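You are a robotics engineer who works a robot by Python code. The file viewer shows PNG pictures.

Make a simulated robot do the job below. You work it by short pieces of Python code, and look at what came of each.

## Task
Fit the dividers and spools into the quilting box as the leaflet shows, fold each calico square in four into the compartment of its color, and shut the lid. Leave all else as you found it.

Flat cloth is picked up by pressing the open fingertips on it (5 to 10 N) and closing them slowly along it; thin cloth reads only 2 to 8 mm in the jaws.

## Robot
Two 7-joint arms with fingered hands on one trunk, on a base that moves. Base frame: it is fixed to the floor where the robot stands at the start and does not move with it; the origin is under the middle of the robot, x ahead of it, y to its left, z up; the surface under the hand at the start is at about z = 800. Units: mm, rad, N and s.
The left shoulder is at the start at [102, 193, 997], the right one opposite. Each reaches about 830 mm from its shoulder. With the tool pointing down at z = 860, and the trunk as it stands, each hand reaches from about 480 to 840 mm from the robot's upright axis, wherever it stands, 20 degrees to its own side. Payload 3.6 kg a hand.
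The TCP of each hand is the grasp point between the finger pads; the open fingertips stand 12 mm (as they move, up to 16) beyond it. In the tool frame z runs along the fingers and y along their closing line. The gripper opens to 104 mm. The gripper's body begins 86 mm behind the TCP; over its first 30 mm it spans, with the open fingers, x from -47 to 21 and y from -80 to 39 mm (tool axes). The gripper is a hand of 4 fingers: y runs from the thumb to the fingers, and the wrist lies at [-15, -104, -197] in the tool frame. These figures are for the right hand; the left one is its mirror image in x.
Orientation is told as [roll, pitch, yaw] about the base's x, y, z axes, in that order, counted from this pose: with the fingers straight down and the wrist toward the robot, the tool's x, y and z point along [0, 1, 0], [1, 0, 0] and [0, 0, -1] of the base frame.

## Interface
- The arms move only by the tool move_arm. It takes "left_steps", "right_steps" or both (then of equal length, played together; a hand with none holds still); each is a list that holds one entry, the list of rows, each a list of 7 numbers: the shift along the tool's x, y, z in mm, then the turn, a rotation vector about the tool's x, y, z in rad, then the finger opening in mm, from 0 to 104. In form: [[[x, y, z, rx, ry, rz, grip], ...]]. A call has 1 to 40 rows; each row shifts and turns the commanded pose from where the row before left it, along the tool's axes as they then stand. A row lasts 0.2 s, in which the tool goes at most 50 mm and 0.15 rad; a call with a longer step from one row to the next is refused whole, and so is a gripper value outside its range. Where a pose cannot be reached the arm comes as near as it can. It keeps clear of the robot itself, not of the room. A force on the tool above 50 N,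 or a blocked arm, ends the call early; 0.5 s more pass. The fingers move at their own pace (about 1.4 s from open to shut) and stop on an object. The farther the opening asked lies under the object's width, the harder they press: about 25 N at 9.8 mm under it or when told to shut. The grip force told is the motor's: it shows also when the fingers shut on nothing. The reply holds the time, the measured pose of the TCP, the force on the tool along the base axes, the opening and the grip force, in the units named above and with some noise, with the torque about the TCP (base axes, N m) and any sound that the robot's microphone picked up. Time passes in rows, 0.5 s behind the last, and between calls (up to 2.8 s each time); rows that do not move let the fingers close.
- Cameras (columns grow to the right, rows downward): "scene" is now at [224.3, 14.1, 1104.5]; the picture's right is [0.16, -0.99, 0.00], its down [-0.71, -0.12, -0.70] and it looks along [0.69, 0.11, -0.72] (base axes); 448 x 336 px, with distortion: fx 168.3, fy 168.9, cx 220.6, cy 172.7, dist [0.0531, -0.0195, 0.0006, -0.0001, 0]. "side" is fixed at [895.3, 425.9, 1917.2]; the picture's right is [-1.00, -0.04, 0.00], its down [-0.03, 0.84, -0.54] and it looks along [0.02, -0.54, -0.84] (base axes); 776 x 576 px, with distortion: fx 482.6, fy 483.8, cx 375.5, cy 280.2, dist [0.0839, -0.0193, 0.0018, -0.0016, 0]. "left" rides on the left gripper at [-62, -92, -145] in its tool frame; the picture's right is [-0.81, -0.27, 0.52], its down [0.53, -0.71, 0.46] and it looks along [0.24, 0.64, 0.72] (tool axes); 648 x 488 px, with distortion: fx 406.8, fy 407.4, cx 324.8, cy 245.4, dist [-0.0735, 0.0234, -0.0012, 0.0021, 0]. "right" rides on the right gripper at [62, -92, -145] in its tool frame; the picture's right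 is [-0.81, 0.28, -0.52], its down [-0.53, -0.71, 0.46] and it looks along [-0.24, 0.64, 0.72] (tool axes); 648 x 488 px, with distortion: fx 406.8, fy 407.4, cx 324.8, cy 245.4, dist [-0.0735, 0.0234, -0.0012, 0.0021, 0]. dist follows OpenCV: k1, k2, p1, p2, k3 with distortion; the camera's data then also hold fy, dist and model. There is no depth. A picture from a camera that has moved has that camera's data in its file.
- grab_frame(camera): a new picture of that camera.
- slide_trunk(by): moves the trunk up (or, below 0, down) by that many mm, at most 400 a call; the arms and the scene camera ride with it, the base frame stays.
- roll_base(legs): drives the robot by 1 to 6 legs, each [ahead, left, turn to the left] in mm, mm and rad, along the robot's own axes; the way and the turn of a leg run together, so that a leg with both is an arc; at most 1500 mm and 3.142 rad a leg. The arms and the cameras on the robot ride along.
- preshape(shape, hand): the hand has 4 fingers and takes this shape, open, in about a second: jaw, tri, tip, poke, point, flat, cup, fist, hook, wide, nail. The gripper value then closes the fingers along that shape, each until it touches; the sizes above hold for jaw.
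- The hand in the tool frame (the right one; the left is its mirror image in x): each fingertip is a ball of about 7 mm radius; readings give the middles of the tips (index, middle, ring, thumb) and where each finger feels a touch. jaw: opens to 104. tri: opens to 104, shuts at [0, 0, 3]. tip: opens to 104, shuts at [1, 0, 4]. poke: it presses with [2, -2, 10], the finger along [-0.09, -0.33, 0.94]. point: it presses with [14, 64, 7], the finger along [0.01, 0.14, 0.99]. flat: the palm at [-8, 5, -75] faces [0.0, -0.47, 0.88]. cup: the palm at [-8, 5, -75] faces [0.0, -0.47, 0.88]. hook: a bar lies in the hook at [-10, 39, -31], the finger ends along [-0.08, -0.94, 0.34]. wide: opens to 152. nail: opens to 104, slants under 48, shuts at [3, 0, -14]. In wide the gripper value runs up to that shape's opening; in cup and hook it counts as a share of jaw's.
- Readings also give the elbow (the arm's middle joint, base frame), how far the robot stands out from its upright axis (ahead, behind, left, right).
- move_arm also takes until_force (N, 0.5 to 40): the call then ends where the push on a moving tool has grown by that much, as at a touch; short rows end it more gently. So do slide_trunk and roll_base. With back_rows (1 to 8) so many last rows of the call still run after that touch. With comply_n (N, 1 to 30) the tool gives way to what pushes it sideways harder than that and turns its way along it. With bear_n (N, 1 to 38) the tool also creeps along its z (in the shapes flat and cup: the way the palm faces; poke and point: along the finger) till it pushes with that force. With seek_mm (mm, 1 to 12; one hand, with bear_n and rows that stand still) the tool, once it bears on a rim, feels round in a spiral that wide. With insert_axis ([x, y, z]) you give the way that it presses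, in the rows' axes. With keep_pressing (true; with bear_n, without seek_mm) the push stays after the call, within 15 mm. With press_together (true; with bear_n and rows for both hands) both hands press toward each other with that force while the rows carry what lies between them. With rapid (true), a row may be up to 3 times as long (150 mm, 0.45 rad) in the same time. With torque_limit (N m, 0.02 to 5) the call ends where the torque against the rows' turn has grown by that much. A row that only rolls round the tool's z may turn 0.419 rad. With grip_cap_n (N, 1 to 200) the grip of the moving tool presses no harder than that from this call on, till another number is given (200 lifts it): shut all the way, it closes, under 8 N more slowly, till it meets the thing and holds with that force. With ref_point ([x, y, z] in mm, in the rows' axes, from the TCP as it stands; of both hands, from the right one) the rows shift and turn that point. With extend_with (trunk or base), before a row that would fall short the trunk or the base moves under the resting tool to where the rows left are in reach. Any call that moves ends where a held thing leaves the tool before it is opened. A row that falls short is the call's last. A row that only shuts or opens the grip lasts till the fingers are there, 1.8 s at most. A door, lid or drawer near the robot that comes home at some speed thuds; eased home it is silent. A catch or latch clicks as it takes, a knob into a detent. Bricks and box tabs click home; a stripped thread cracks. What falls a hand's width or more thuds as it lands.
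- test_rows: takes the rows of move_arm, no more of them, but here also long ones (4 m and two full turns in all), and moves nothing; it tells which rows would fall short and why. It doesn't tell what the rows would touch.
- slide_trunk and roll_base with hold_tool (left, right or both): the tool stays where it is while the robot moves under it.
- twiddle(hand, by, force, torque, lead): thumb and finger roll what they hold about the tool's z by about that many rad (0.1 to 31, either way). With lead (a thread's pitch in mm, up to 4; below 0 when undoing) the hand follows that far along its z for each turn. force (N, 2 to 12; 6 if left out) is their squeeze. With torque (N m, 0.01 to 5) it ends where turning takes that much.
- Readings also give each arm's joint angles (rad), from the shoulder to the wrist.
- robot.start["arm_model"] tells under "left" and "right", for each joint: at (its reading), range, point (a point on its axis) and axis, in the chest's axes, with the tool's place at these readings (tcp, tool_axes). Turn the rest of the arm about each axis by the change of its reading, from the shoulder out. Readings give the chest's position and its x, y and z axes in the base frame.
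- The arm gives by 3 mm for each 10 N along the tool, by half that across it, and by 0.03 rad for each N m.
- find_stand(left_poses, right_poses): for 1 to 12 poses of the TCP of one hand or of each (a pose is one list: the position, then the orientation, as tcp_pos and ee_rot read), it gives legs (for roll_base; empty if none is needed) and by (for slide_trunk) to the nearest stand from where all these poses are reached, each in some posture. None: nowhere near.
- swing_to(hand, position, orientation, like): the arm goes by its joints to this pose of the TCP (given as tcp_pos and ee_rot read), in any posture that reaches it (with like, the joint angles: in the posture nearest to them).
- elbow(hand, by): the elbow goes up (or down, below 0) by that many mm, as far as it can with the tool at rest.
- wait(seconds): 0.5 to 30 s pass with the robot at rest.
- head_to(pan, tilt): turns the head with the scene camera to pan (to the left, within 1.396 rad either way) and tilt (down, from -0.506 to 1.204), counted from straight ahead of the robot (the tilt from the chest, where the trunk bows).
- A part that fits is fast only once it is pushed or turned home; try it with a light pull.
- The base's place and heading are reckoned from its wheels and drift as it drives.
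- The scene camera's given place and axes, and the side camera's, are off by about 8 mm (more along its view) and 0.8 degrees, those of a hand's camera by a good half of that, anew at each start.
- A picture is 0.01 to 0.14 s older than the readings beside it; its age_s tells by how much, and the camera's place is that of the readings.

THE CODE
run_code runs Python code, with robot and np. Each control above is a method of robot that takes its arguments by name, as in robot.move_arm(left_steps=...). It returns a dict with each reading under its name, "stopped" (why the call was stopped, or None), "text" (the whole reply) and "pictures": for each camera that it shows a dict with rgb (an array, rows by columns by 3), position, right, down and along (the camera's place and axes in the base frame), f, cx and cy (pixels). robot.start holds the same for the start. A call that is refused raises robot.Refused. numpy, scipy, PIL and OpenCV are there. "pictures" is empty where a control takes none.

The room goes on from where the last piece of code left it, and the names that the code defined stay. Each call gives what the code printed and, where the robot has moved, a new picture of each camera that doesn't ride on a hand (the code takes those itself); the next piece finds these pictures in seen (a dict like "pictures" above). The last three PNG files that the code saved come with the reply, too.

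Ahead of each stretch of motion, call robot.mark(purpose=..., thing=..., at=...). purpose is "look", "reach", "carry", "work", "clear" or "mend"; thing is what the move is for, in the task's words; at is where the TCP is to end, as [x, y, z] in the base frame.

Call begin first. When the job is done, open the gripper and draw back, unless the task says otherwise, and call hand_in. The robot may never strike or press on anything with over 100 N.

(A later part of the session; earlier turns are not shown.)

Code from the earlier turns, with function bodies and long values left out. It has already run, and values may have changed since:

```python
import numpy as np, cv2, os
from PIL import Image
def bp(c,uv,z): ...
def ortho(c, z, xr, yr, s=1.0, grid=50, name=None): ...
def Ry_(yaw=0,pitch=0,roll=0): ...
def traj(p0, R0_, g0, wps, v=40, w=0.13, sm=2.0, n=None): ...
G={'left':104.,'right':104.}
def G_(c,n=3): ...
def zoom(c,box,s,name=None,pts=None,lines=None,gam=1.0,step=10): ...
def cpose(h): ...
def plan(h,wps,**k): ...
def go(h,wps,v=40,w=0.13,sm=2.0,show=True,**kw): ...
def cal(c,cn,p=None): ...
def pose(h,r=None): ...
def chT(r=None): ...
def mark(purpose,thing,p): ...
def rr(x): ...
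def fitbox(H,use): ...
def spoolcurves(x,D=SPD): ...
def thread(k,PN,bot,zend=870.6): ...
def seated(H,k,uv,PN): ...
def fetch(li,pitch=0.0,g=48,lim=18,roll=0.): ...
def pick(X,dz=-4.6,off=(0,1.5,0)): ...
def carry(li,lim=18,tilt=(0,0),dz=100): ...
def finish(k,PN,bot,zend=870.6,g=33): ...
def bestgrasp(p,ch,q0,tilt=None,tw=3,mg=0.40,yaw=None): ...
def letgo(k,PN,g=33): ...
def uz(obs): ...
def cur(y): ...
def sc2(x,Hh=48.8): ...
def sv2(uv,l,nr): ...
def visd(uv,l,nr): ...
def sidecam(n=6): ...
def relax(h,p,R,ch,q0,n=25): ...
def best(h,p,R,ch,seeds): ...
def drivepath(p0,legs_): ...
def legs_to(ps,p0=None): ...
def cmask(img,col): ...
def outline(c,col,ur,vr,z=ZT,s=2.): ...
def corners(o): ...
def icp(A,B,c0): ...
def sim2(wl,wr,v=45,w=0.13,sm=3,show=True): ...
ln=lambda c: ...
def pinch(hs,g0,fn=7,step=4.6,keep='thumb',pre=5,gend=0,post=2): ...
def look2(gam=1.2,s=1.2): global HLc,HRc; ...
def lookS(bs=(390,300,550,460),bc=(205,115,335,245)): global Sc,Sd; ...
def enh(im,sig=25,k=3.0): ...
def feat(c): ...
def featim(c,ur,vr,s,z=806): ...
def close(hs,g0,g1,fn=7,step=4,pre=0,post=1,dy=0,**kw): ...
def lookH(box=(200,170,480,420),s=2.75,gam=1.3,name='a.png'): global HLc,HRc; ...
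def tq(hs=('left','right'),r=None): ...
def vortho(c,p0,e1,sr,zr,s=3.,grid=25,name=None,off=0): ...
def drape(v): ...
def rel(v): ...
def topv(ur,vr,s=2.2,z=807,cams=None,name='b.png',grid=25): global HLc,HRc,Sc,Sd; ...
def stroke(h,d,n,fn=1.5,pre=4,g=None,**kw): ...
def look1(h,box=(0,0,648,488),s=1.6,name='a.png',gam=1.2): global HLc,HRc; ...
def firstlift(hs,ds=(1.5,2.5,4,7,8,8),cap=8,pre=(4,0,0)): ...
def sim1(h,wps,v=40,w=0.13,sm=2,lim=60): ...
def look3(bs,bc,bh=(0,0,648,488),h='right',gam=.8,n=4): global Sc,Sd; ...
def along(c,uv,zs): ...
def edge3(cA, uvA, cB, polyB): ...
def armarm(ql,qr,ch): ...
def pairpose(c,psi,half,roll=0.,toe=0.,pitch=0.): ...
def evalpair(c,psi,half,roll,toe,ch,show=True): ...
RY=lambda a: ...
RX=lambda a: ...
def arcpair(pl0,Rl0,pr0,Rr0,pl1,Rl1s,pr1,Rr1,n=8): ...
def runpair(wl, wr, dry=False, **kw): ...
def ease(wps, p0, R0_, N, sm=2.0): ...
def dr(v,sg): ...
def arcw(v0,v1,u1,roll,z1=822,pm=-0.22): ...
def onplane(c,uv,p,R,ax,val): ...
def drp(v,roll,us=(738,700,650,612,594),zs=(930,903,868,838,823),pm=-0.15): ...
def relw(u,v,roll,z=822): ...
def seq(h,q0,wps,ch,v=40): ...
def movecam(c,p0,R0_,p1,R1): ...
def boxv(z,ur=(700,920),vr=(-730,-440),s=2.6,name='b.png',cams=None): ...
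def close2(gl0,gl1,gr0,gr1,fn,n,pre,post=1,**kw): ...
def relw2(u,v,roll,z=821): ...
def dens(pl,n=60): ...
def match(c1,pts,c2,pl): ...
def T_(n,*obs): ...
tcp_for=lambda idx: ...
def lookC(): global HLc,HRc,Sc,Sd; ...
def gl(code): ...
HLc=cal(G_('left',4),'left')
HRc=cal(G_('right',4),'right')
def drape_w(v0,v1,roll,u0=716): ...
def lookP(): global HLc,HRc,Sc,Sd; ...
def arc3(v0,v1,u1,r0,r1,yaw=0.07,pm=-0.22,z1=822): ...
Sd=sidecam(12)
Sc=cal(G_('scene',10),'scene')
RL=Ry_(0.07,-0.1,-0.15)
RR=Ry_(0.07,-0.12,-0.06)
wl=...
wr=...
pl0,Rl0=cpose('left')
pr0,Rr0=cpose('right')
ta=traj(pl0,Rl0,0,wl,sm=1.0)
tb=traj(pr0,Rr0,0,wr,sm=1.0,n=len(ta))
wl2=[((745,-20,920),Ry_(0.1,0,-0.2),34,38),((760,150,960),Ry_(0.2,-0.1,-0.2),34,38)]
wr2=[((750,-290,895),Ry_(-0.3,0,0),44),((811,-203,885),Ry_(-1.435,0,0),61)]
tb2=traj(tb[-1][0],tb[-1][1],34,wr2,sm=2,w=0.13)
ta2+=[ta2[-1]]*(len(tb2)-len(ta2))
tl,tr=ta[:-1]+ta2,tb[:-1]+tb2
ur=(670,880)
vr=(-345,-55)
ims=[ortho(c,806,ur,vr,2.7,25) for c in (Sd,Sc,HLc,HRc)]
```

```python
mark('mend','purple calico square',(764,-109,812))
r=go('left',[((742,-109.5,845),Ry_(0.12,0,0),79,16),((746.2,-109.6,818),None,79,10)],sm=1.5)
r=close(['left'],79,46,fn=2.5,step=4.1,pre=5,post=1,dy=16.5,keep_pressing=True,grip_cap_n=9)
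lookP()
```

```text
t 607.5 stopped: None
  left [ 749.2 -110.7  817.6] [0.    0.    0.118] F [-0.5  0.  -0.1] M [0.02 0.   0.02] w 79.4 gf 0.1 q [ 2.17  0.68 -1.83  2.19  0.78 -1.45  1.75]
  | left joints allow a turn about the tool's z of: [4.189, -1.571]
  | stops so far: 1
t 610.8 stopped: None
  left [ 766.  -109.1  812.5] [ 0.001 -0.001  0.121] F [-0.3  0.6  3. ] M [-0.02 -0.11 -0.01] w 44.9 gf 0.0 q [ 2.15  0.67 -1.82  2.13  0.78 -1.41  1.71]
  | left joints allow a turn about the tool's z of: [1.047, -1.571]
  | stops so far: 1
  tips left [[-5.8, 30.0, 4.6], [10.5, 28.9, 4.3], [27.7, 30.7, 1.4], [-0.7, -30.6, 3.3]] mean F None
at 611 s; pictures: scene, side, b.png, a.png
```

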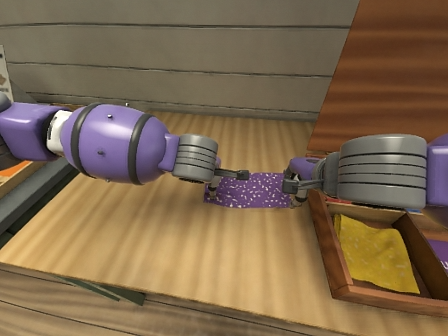

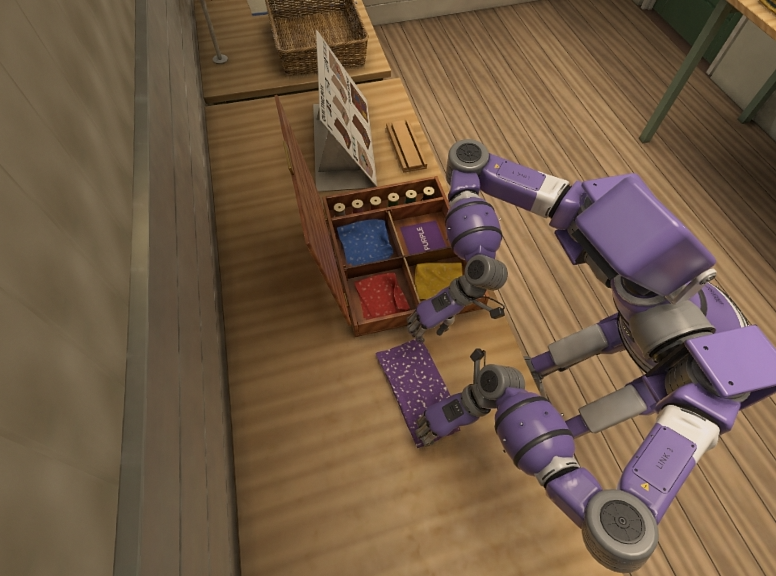

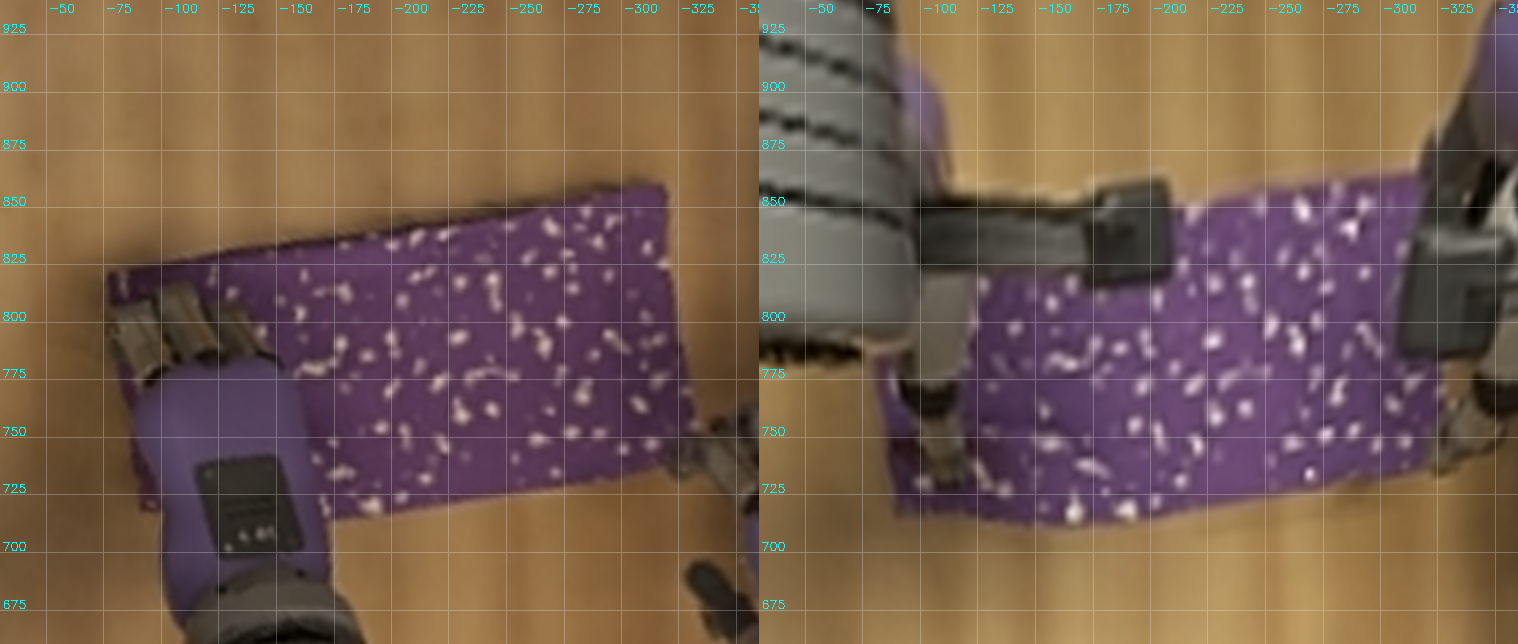

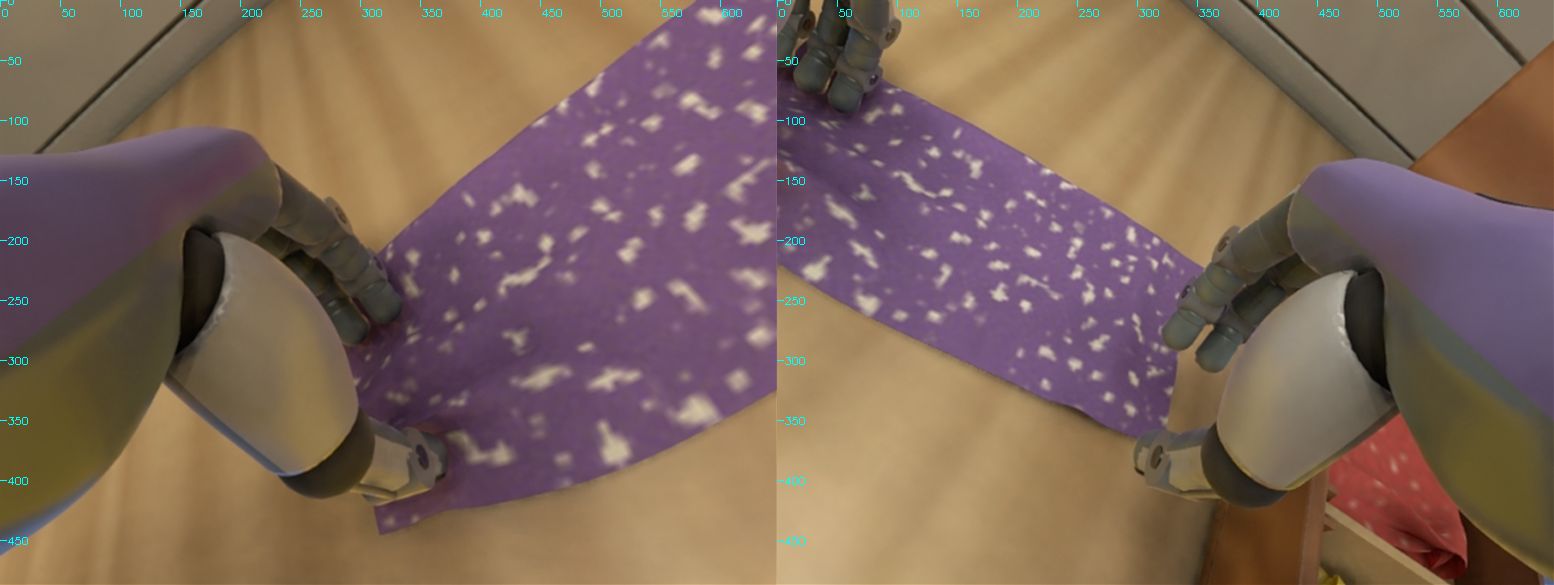

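```python
HLc=cal(G_('left',5),'left')
zoom(HLc,(270,280,560,470),4,'a.png',step=20,gam=.6)
print(bp(HLc,[(316,445),(370,426),(450,414),(550,375)],806).round(1))
```

```text
[[ 717.2  -90.3  806. ]
 [ 717.4 -114.1  806. ]
 [ 712.6 -143.3  806. ]
 [ 713.6 -177.   806. ]]
at 611 s; pictures: a.png
```

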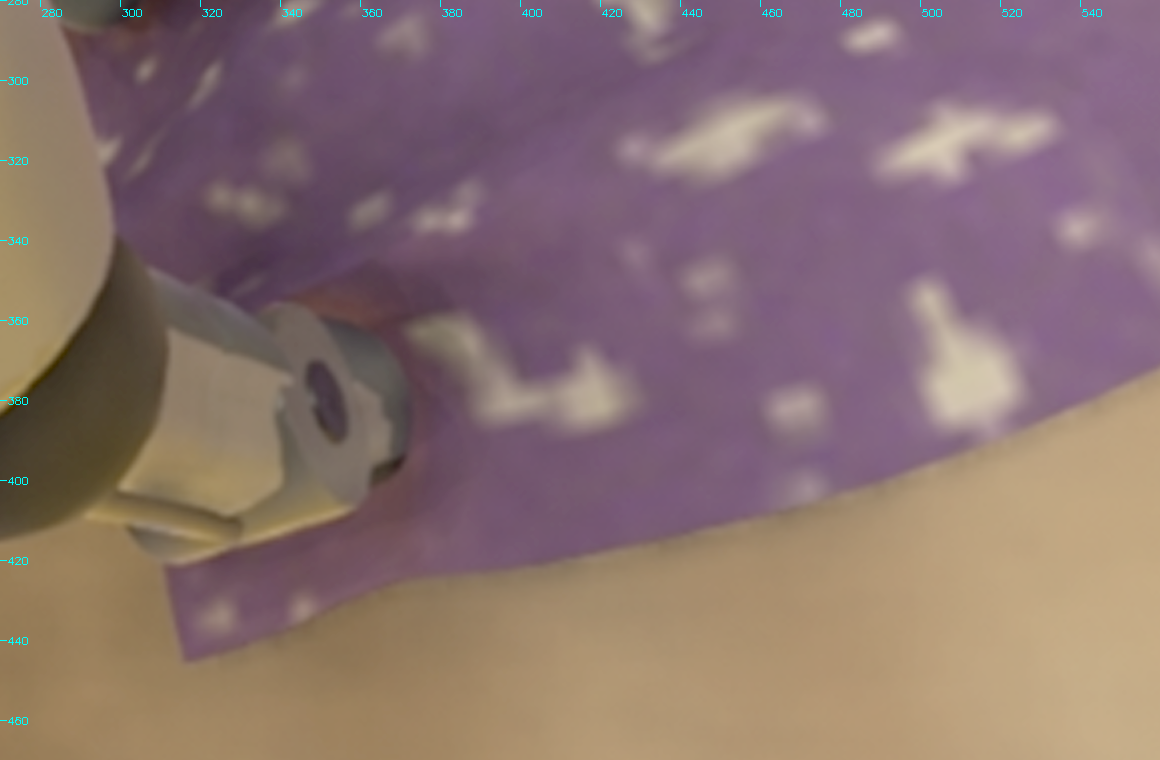

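```python
mark('mend','purple calico square',(784,-107,812))
r=close(['left'],46,83,fn=3,step=4.1,pre=0,post=1,dy=18.5,keep_pressing=True)
lookP()
```

```text
t 613.6 stopped: None
  left [ 784.7 -105.2  812.8] [ 0.001 -0.002  0.118] F [-0.3 -0.   2.1] M [ 0.06 -0.12 -0.04] w 82.5 gf 6.4 q [ 2.15  0.66 -1.81  2.06  0.79 -1.37  1.66]
  | left joints allow a turn about the tool's z of: [4.014, -1.745]
  | stops so far: 1
  tips left [[-5.6, 45.9, 3.9], [11.1, 52.4, 3.1], [28.1, 46.1, 1.2], [0.0, -46.1, 2.9]] mean F None
at 614 s; pictures: scene, side, b.png, a.png
```

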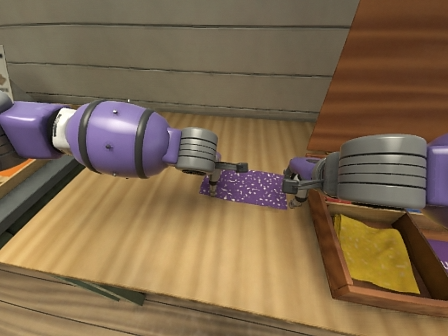

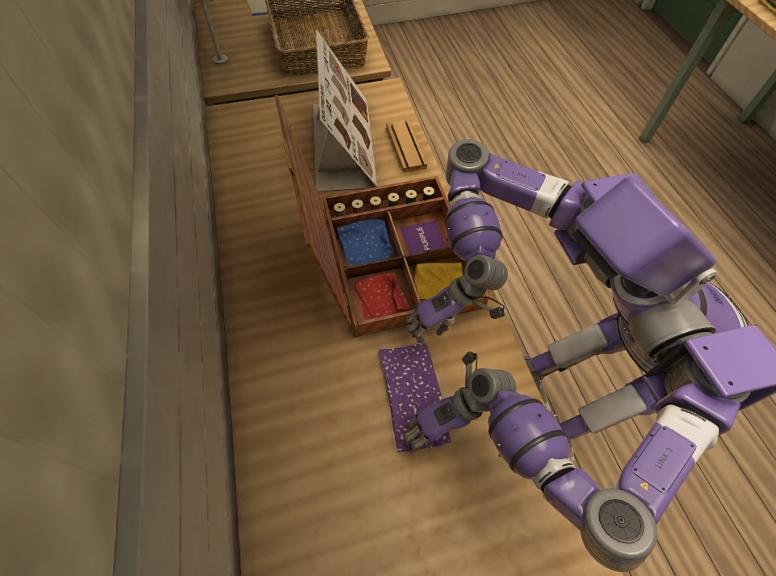

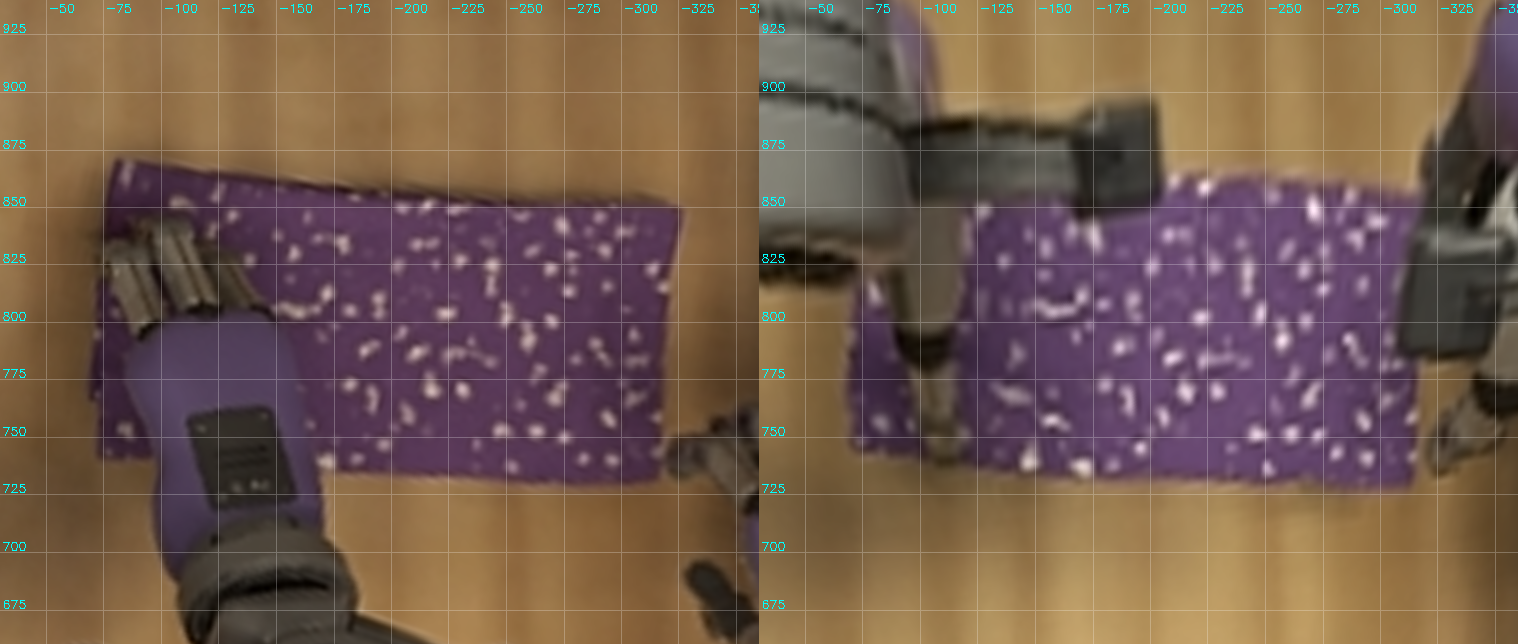

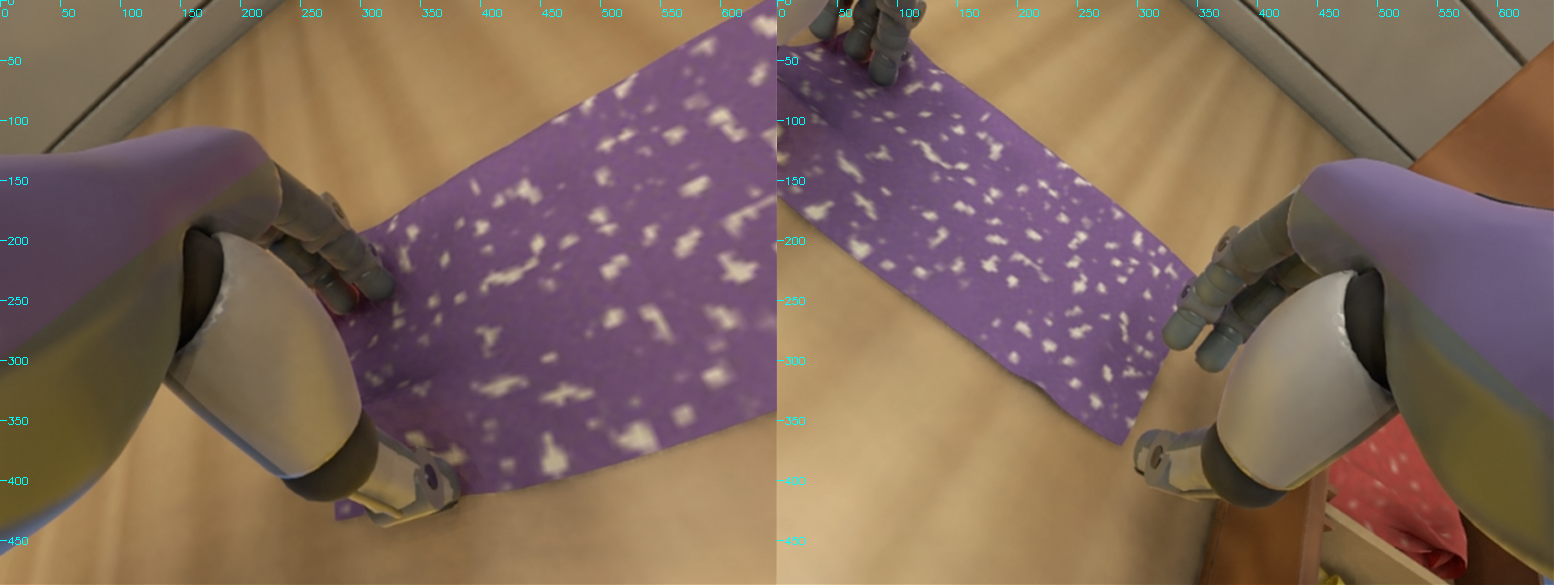

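```python
mark('clear','purple calico square',(765,-60,880))
r=go('left',[((784,-105,835),None,83,14),((765,-55,885),Ry_(0.1,0,-0.1),50,30)],sm=1.5)
lookP()
Sd=sidecam(10);HLc=cal(G_('left',4),'left')
ur=(710,890);vr=(-345,-45)
ims=[ortho(c,806,ur,vr,2.6,25) for c in (Sd,Sc,HLc,HRc)]
Image.fromarray(np.concatenate([np.concatenate(ims[:2],1),np.concatenate(ims[2:],1)],0)).save('b.png')
zoom(HLc,(300,130,600,430),3.4,'a.png',step=20,gam=.6)
```

```text
t 615.6 stopped: None
  left [764.1 -56.4 884.6] [-0.1   -0.002  0.105] F [-0.2 -0.2  0. ] M [ 0.01  0.02 -0.01] w 50.5 gf 0.1 q [ 2.26  0.95 -1.72  2.23  0.95 -1.31  1.52]
  | left joints allow a turn about the tool's z of: [4.014, -1.745]
  | stops so far: 1
at 616 s; pictures: scene, side, b.png, a.png
```

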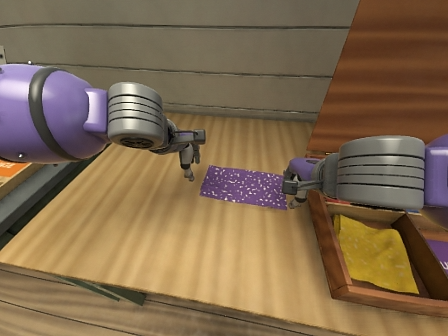

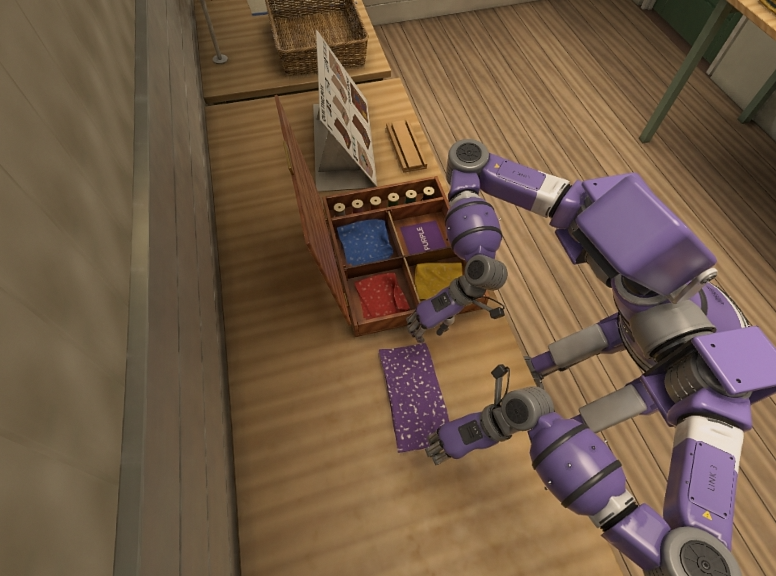

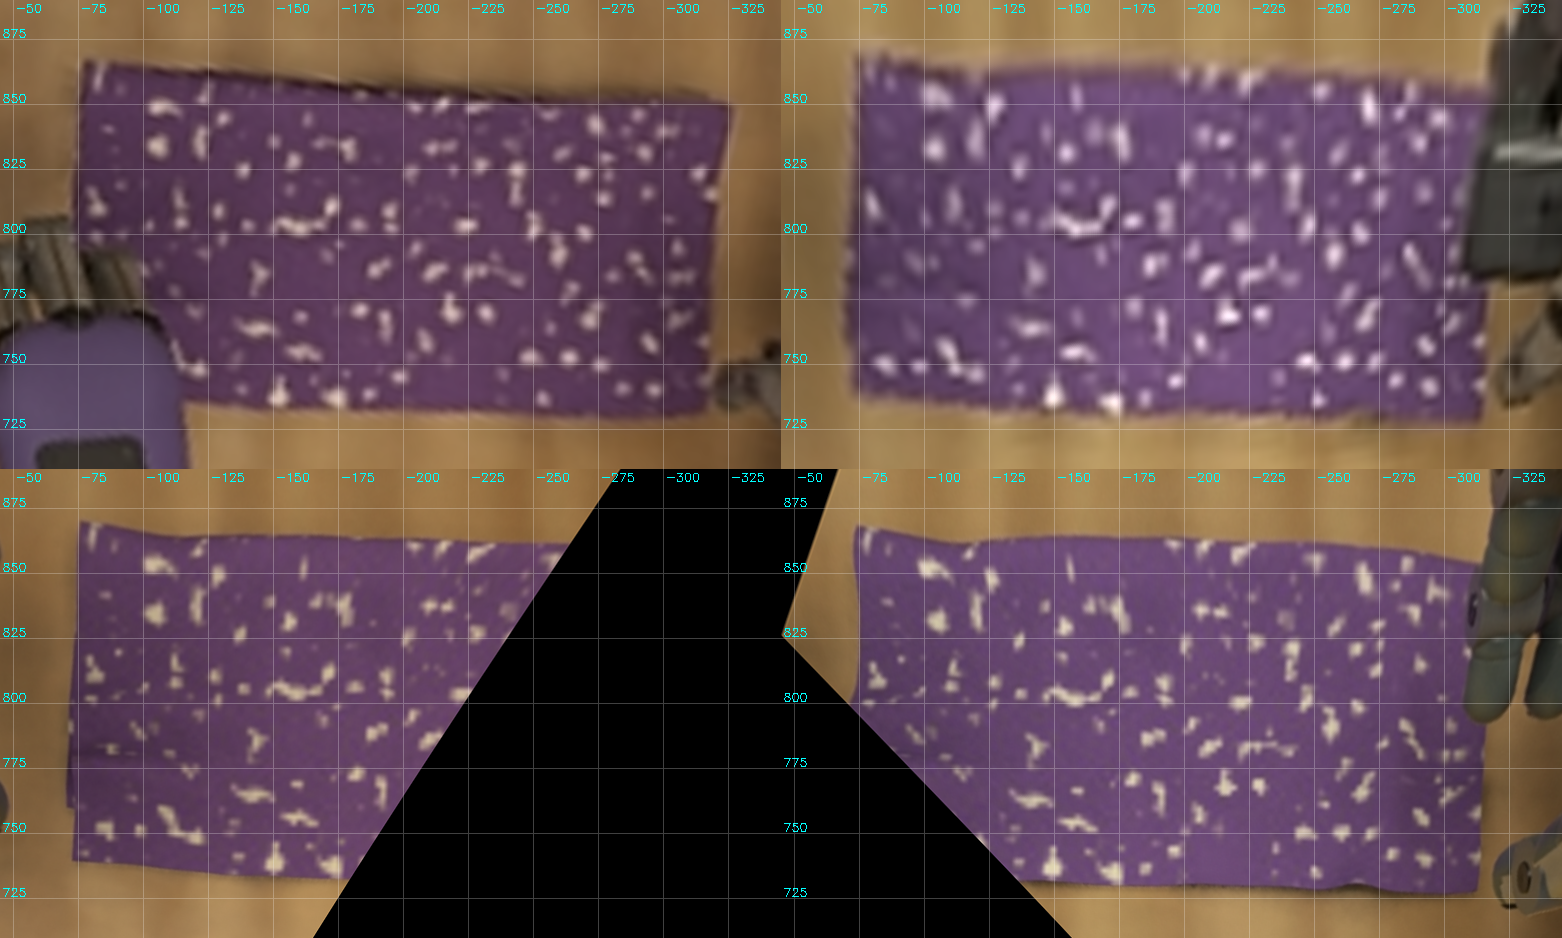

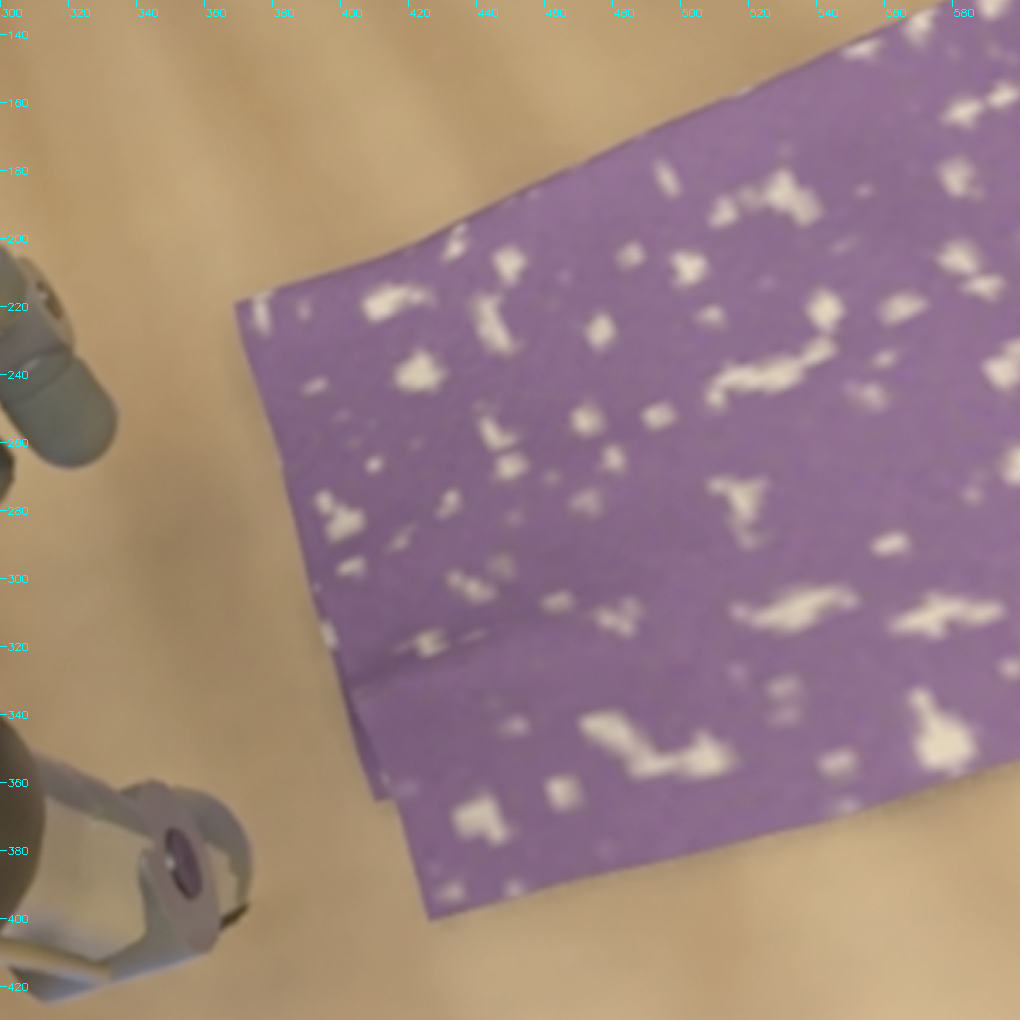

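```python
yw=-1.636;pin=np.array([825,-199,826.])
wl=[((760,150,960),Ry_(0.2,-0.1,-0.2),50,38)]
wr=[((755,-285,890),Ry_(-0.35,0,0),44),((815,-205,865),Ry_(-1.5,0,0),58),(pin-[1.5,0,0],Ry_(yw),61,12)]
pl0,Rl0=cpose('left');pr0,Rr0=cpose('right')
tr=traj(pr0,Rr0,G['right'],wr,sm=2,w=0.13);tl=traj(pl0,Rl0,G['left'],wl,sm=2);tl+=[tl[-1]]*(len(tr)-len(tl))
o=runpair(tl,tr,dry=True)
q=o['right'][-1]
for pp,y_ in [((825,-199,812),yw),((800,-230,965),-1.55),((720,-400,975),-1.45),((672,-500,965),-1.45),((672,-551,905),-1.45),((672,-616,888),-1.45),((672,-659,849),-1.45),((672,-659,849),-1.6),((672,-659,849),-1.3),((672,-650,930),-1.4)]:
    Q,e,mc=seq('right',q,[(pp,Ry_(y_))],chT());q=Q[-1];print(pp,y_,q.round(2),e,mc)
print([j['range'] for j in robot.start['arm_model']['right']['joints']] if 'joints' in robot.start['arm_model']['right'] else robot.start['arm_model']['right'].keys())
```

```text
left 18 {'marg': 0.26} err 0.0 [ 2.4   1.55 -1.63  2.12  1.26 -1.07  0.9 ] max step 36.8 0.029
right 18 {'table': (47, 17, 1), 'marg': 0.15} err 0.1 [ 2.33 -0.19 -2.19  0.94 -1.33  1.74 -0.49] max step 12.6 0.126
arm-arm (99, 7, 7) ['every row is in reach']
(825, -199, 812) -1.636 [ 2.29 -0.2  -2.18  0.92 -1.36  1.74 -0.5 ] 0 {'marg': 0.2}
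(800, -230, 965) -1.55 [ 2.72 -0.05 -2.18  1.26 -1.15  1.79 -0.57] 0 {'marg': 0.21}
(720, -400, 975) -1.45 [ 2.83  0.62 -2.09  2.01 -1.41  1.86 -0.5 ] 0 {'marg': 0.11}
(672, -500, 965) -1.45 [ 2.82  1.04 -2.05  2.25 -1.62  2.   -0.63] 0 {'marg': 0.01}
(672, -551, 905) -1.45 [ 2.7   1.22 -2.12  2.27 -1.88  1.92 -0.74] 0 {'marg': 0.02}
(672, -616, 888) -1.45 [ 2.62  1.41 -2.07  2.2  -2.06  1.88 -0.98] 0 {'marg': 0.09}
(672, -659, 849) -1.45 [ 2.58  1.49 -2.14  2.11 -2.19  1.74 -1.08] 0 {'marg': 0.16}
(672, -659, 849) -1.6 [ 2.59  1.43 -2.17  2.06 -2.11  1.79 -0.93] 0 {'marg': 0.22}
(672, -659, 849) -1.3 [ 2.57  1.55 -2.12  2.15 -2.25  1.67 -1.23] 0 {'marg': 0.23}
(672, -650, 930) -1.4 [ 2.59  1.5  -1.88  2.14 -2.08  1.93 -1.24] 0 {'marg': 0.08}
dict_keys(['at', 'range', 'point', 'axis', 'slides', 'tcp', 'tool_axes'])
at 616 s; pictures: scene, side
```

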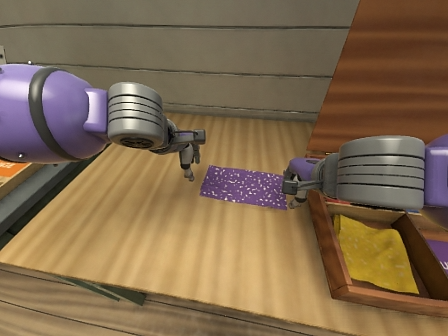

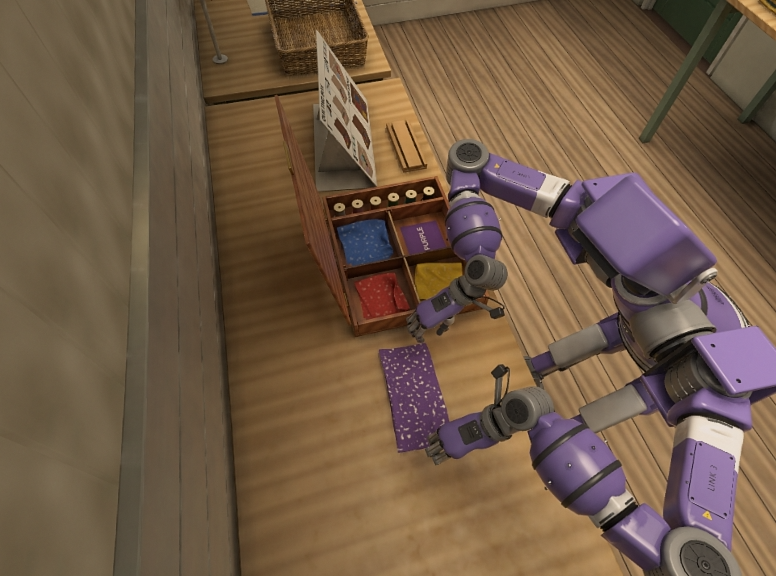

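```python
mark('reach','purple calico square',pin)
r=runpair(tl,tr)
Sd=sidecam(5);Sc=cal(G_('scene',6),'scene');HRc=cal(G_('right',3),'right');HLc=cal(G_('left',2),'left')
p,R=pose('right');TP=p+np.array(r['right_fingertips'])@R.T;print(TP.round(1))
ims=[ortho(c,808,(710,890),(-345,-45),2.6,25) for c in (Sd,Sc,HLc,HRc)]
Image.fromarray(np.concatenate([np.concatenate(ims[:2],1),np.concatenate(ims[2:],1)],0)).save('b.png')
look1('right',gam=.8)
```

```text
left 18 {'marg': 0.26} err 0.0 [ 2.4   1.55 -1.63  2.12  1.26 -1.07  0.9 ] max step 36.8 0.029
right 18 {'table': (47, 17, 1), 'marg': 0.15} err 0.1 [ 2.33 -0.19 -2.19  0.94 -1.33  1.74 -0.49] max step 12.6 0.126
arm-arm (99, 7, 7) ['every row is in reach']
t 619.6 stopped: None
  left [761.4 148.5 960. ] [-0.202 -0.096  0.204] F [ 0.3 -0.1  0.4] M [ 0.01 -0.    0.02] w 50.0 gf 0.0 q [ 2.34  1.54 -1.56  2.12  1.26 -1.09  0.91]
  right [ 826.1 -197.2  828.2] [-0.003  0.003 -1.639] F [0.8 0.7 0.1] M [-0.02  0.01 -0.04] w 58.6 gf 0.1 q [ 2.15 -0.12 -1.79  0.92 -1.74  1.97 -0.5 ]
  | left joints allow a turn about the tool's z of: [3.491, -2.618]
  | right joints allow a turn about the tool's z of: [0.349, -2.618]
  | stops so far: 1
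[[ 829.7 -235.2  824.7]
 [ 813.2 -233.   824.1]
 [ 795.3 -233.1  827.4]
 [ 828.7 -159.2  825.4]]
at 620 s; pictures: scene, side, b.png, a.png
```

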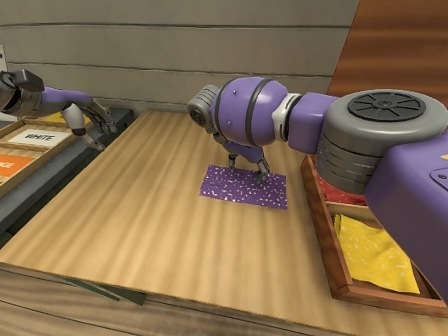

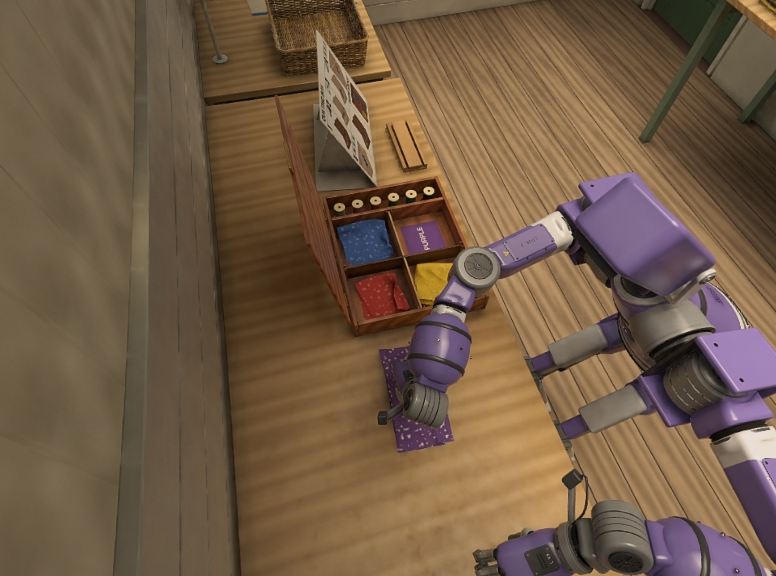

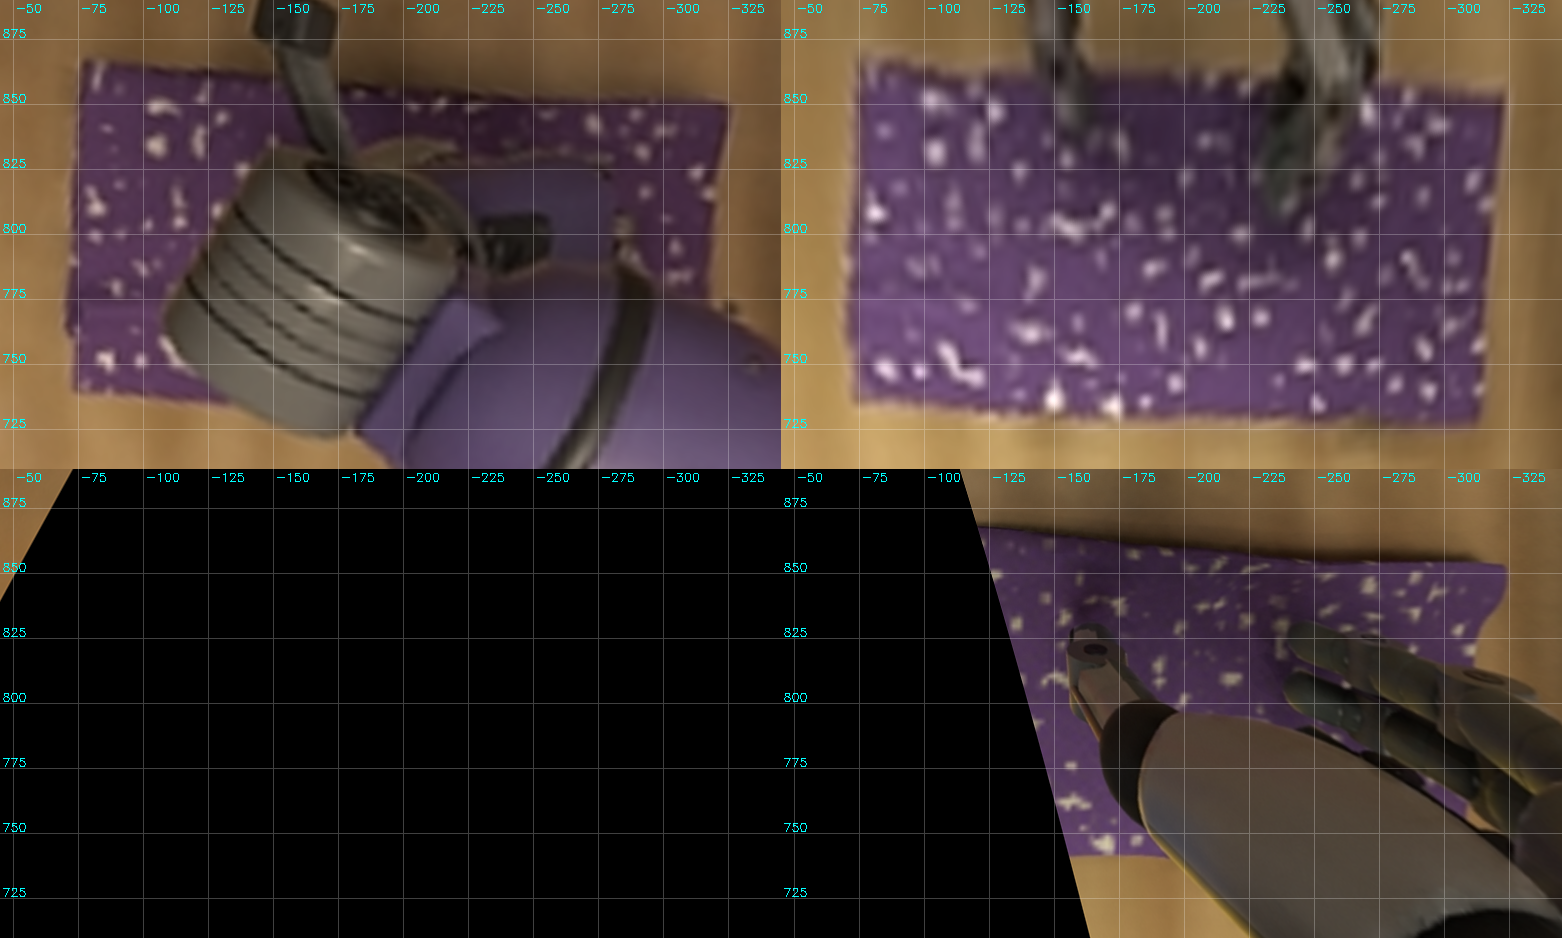

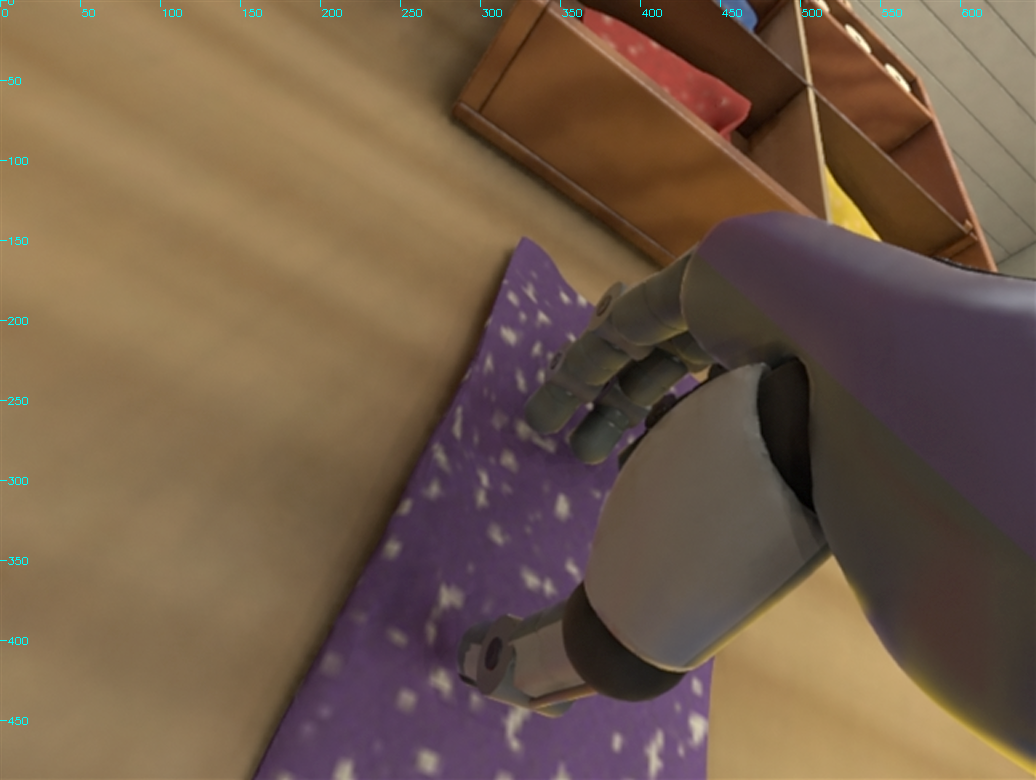

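```python
pc,Rc2=cpose('right')
wps=[((824,-199,812),None,0),((824,-199,850),None,0),((810,-225,965),Ry_(-1.58),0),((740,-380,975),Ry_(-1.48),0),((672,-500,965),Ry_(-1.45),0),((672,-551,905),None,0),((672,-616,888),None,0),((672,-659,849),None,0)]
rows,_=plan('right',wps,v=40,sm=1);print(len(rows),robot.test_rows(right_steps=[rows])['text'][:400])
mark('work','purple calico square',(825,-198,812))
r=close(['right'],60,16,fn=6.5,step=3.3,pre=5,keep_pressing=True,grip_cap_n=9)
look3((360,330,480,460),(190,140,300,230),(200,150,480,400))
```

```text
19 every row is in reach
right fingertips at the last pose, as now bent (base frame): [[838.0, -491.0, 846.0], [822.0, -498.0, 846.0], [807.0, -505.0, 850.0], [803.0, -425.0, 847.0]]
t 626.1 stopped: None
  right [ 825.9 -196.9  811.2] [ 0.    -0.003 -1.639] F [-0.4 -1.2  8. ] M [-0.09  0.01  0.05] w 16.1 gf 2.9 q [ 2.12 -0.13 -1.81  0.9  -1.76  1.94 -0.5 ]
  | right joints allow a turn about the tool's z of: [0.349, -2.443]
  | stops so far: 1
  tips right [[6.4, 12.0, 3.4], [-11.1, 16.2, 3.1], [-27.1, 11.4, 0.3], [1.9, -9.0, 1.0]] mean F [0.05, -0.65, 4.91]
at 626 s; pictures: scene, side, b.png, a.png
```

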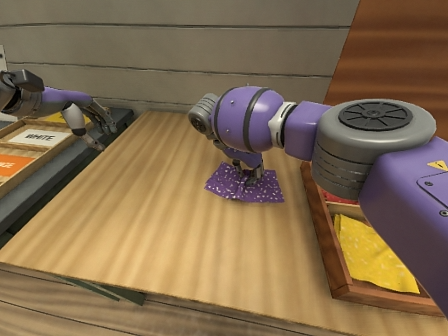

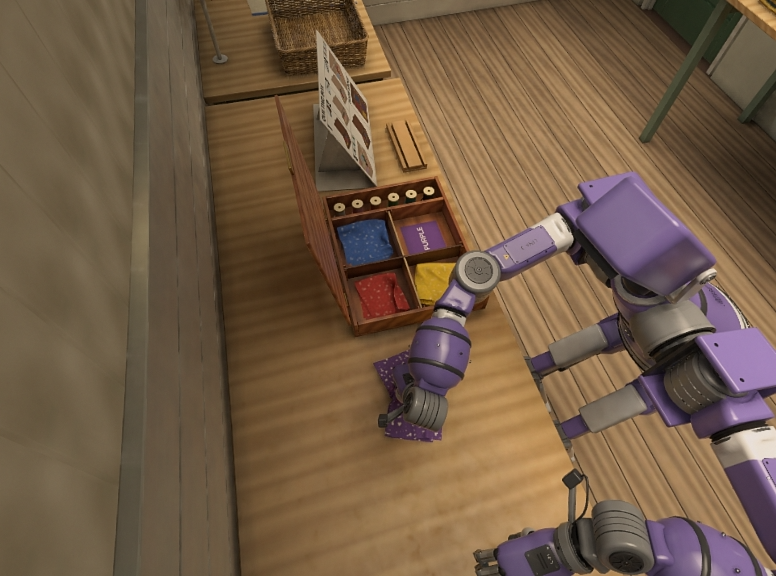

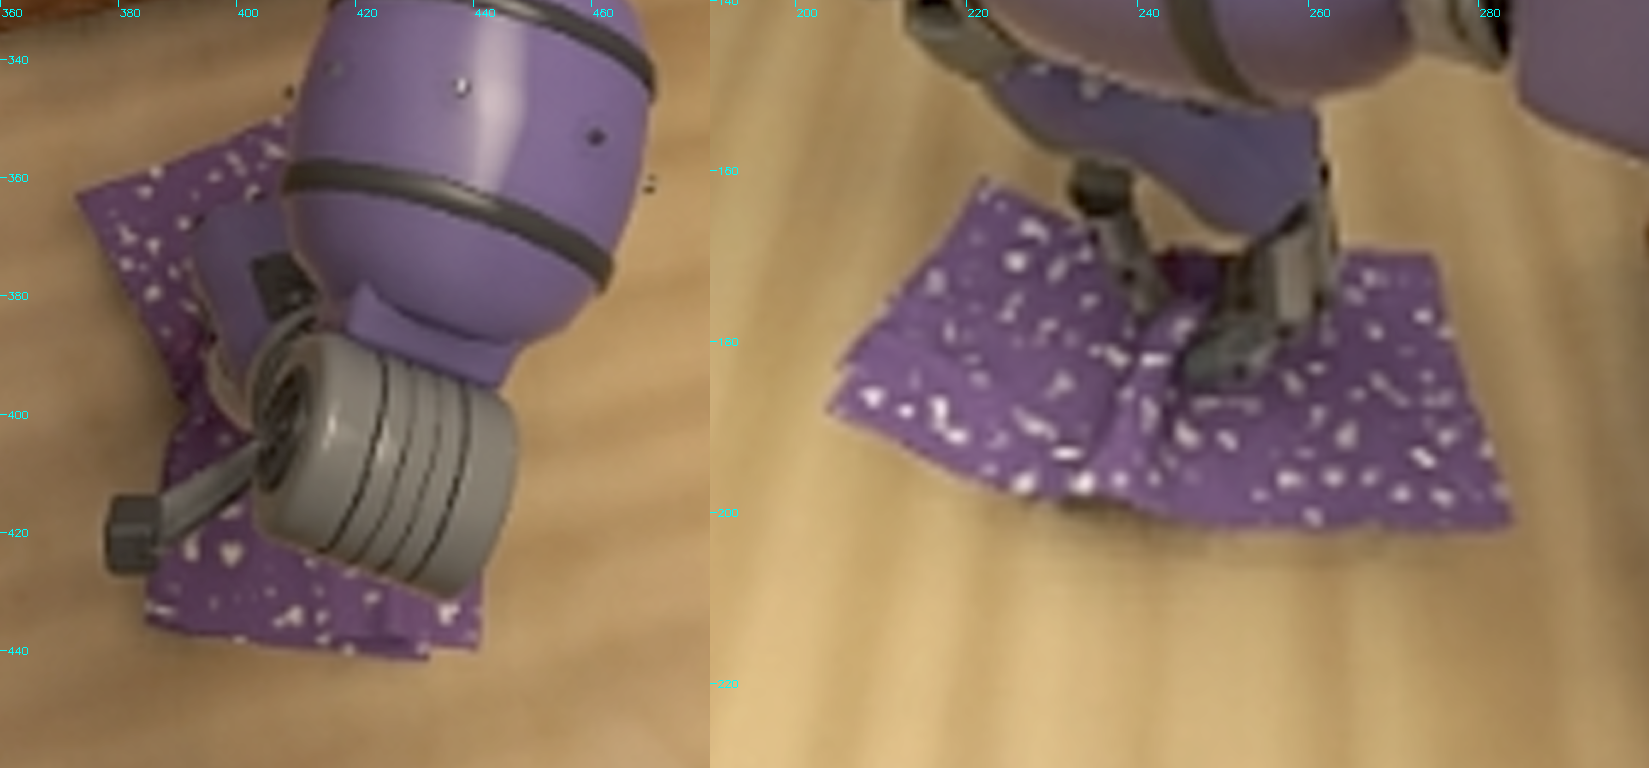

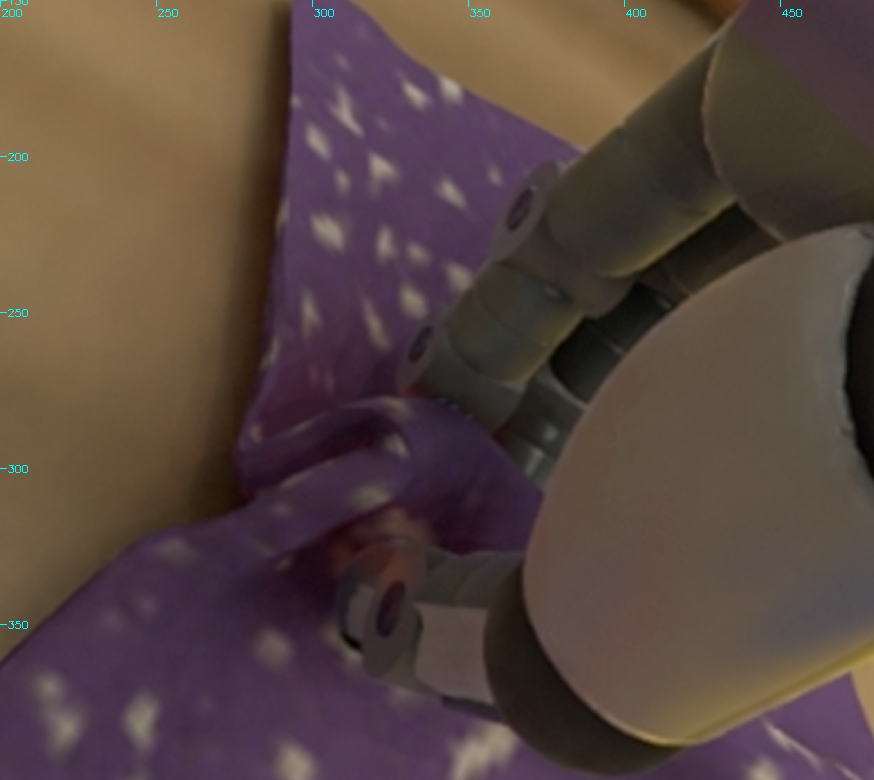

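```python
mark('work','purple calico square',(825,-198,845))
r=firstlift(['right'],pre=(10,5,0,0),cap=9)
look3((360,330,480,460),(190,140,300,230),(150,130,480,450))
```

```text
t 628.6 stopped: None
  right [ 824.4 -196.4  837.8] [-0.001 -0.001 -1.638] F [-0.4  0.2  0.3] M [ 0.01 -0.01  0.01] w 10.5 gf 9.2 q [ 2.17 -0.11 -1.78  0.94 -1.73  1.99 -0.5 ]
  | right joints allow a turn about the tool's z of: [0.524, -2.618]
  | stops so far: 1
  tips right [[5.5, 9.4, 3.5], [-10.9, 11.9, 2.7], [-27.4, 8.6, -0.1], [0.0, -4.2, 0.8]]
at 629 s; pictures: scene, side, b.png, a.png
```

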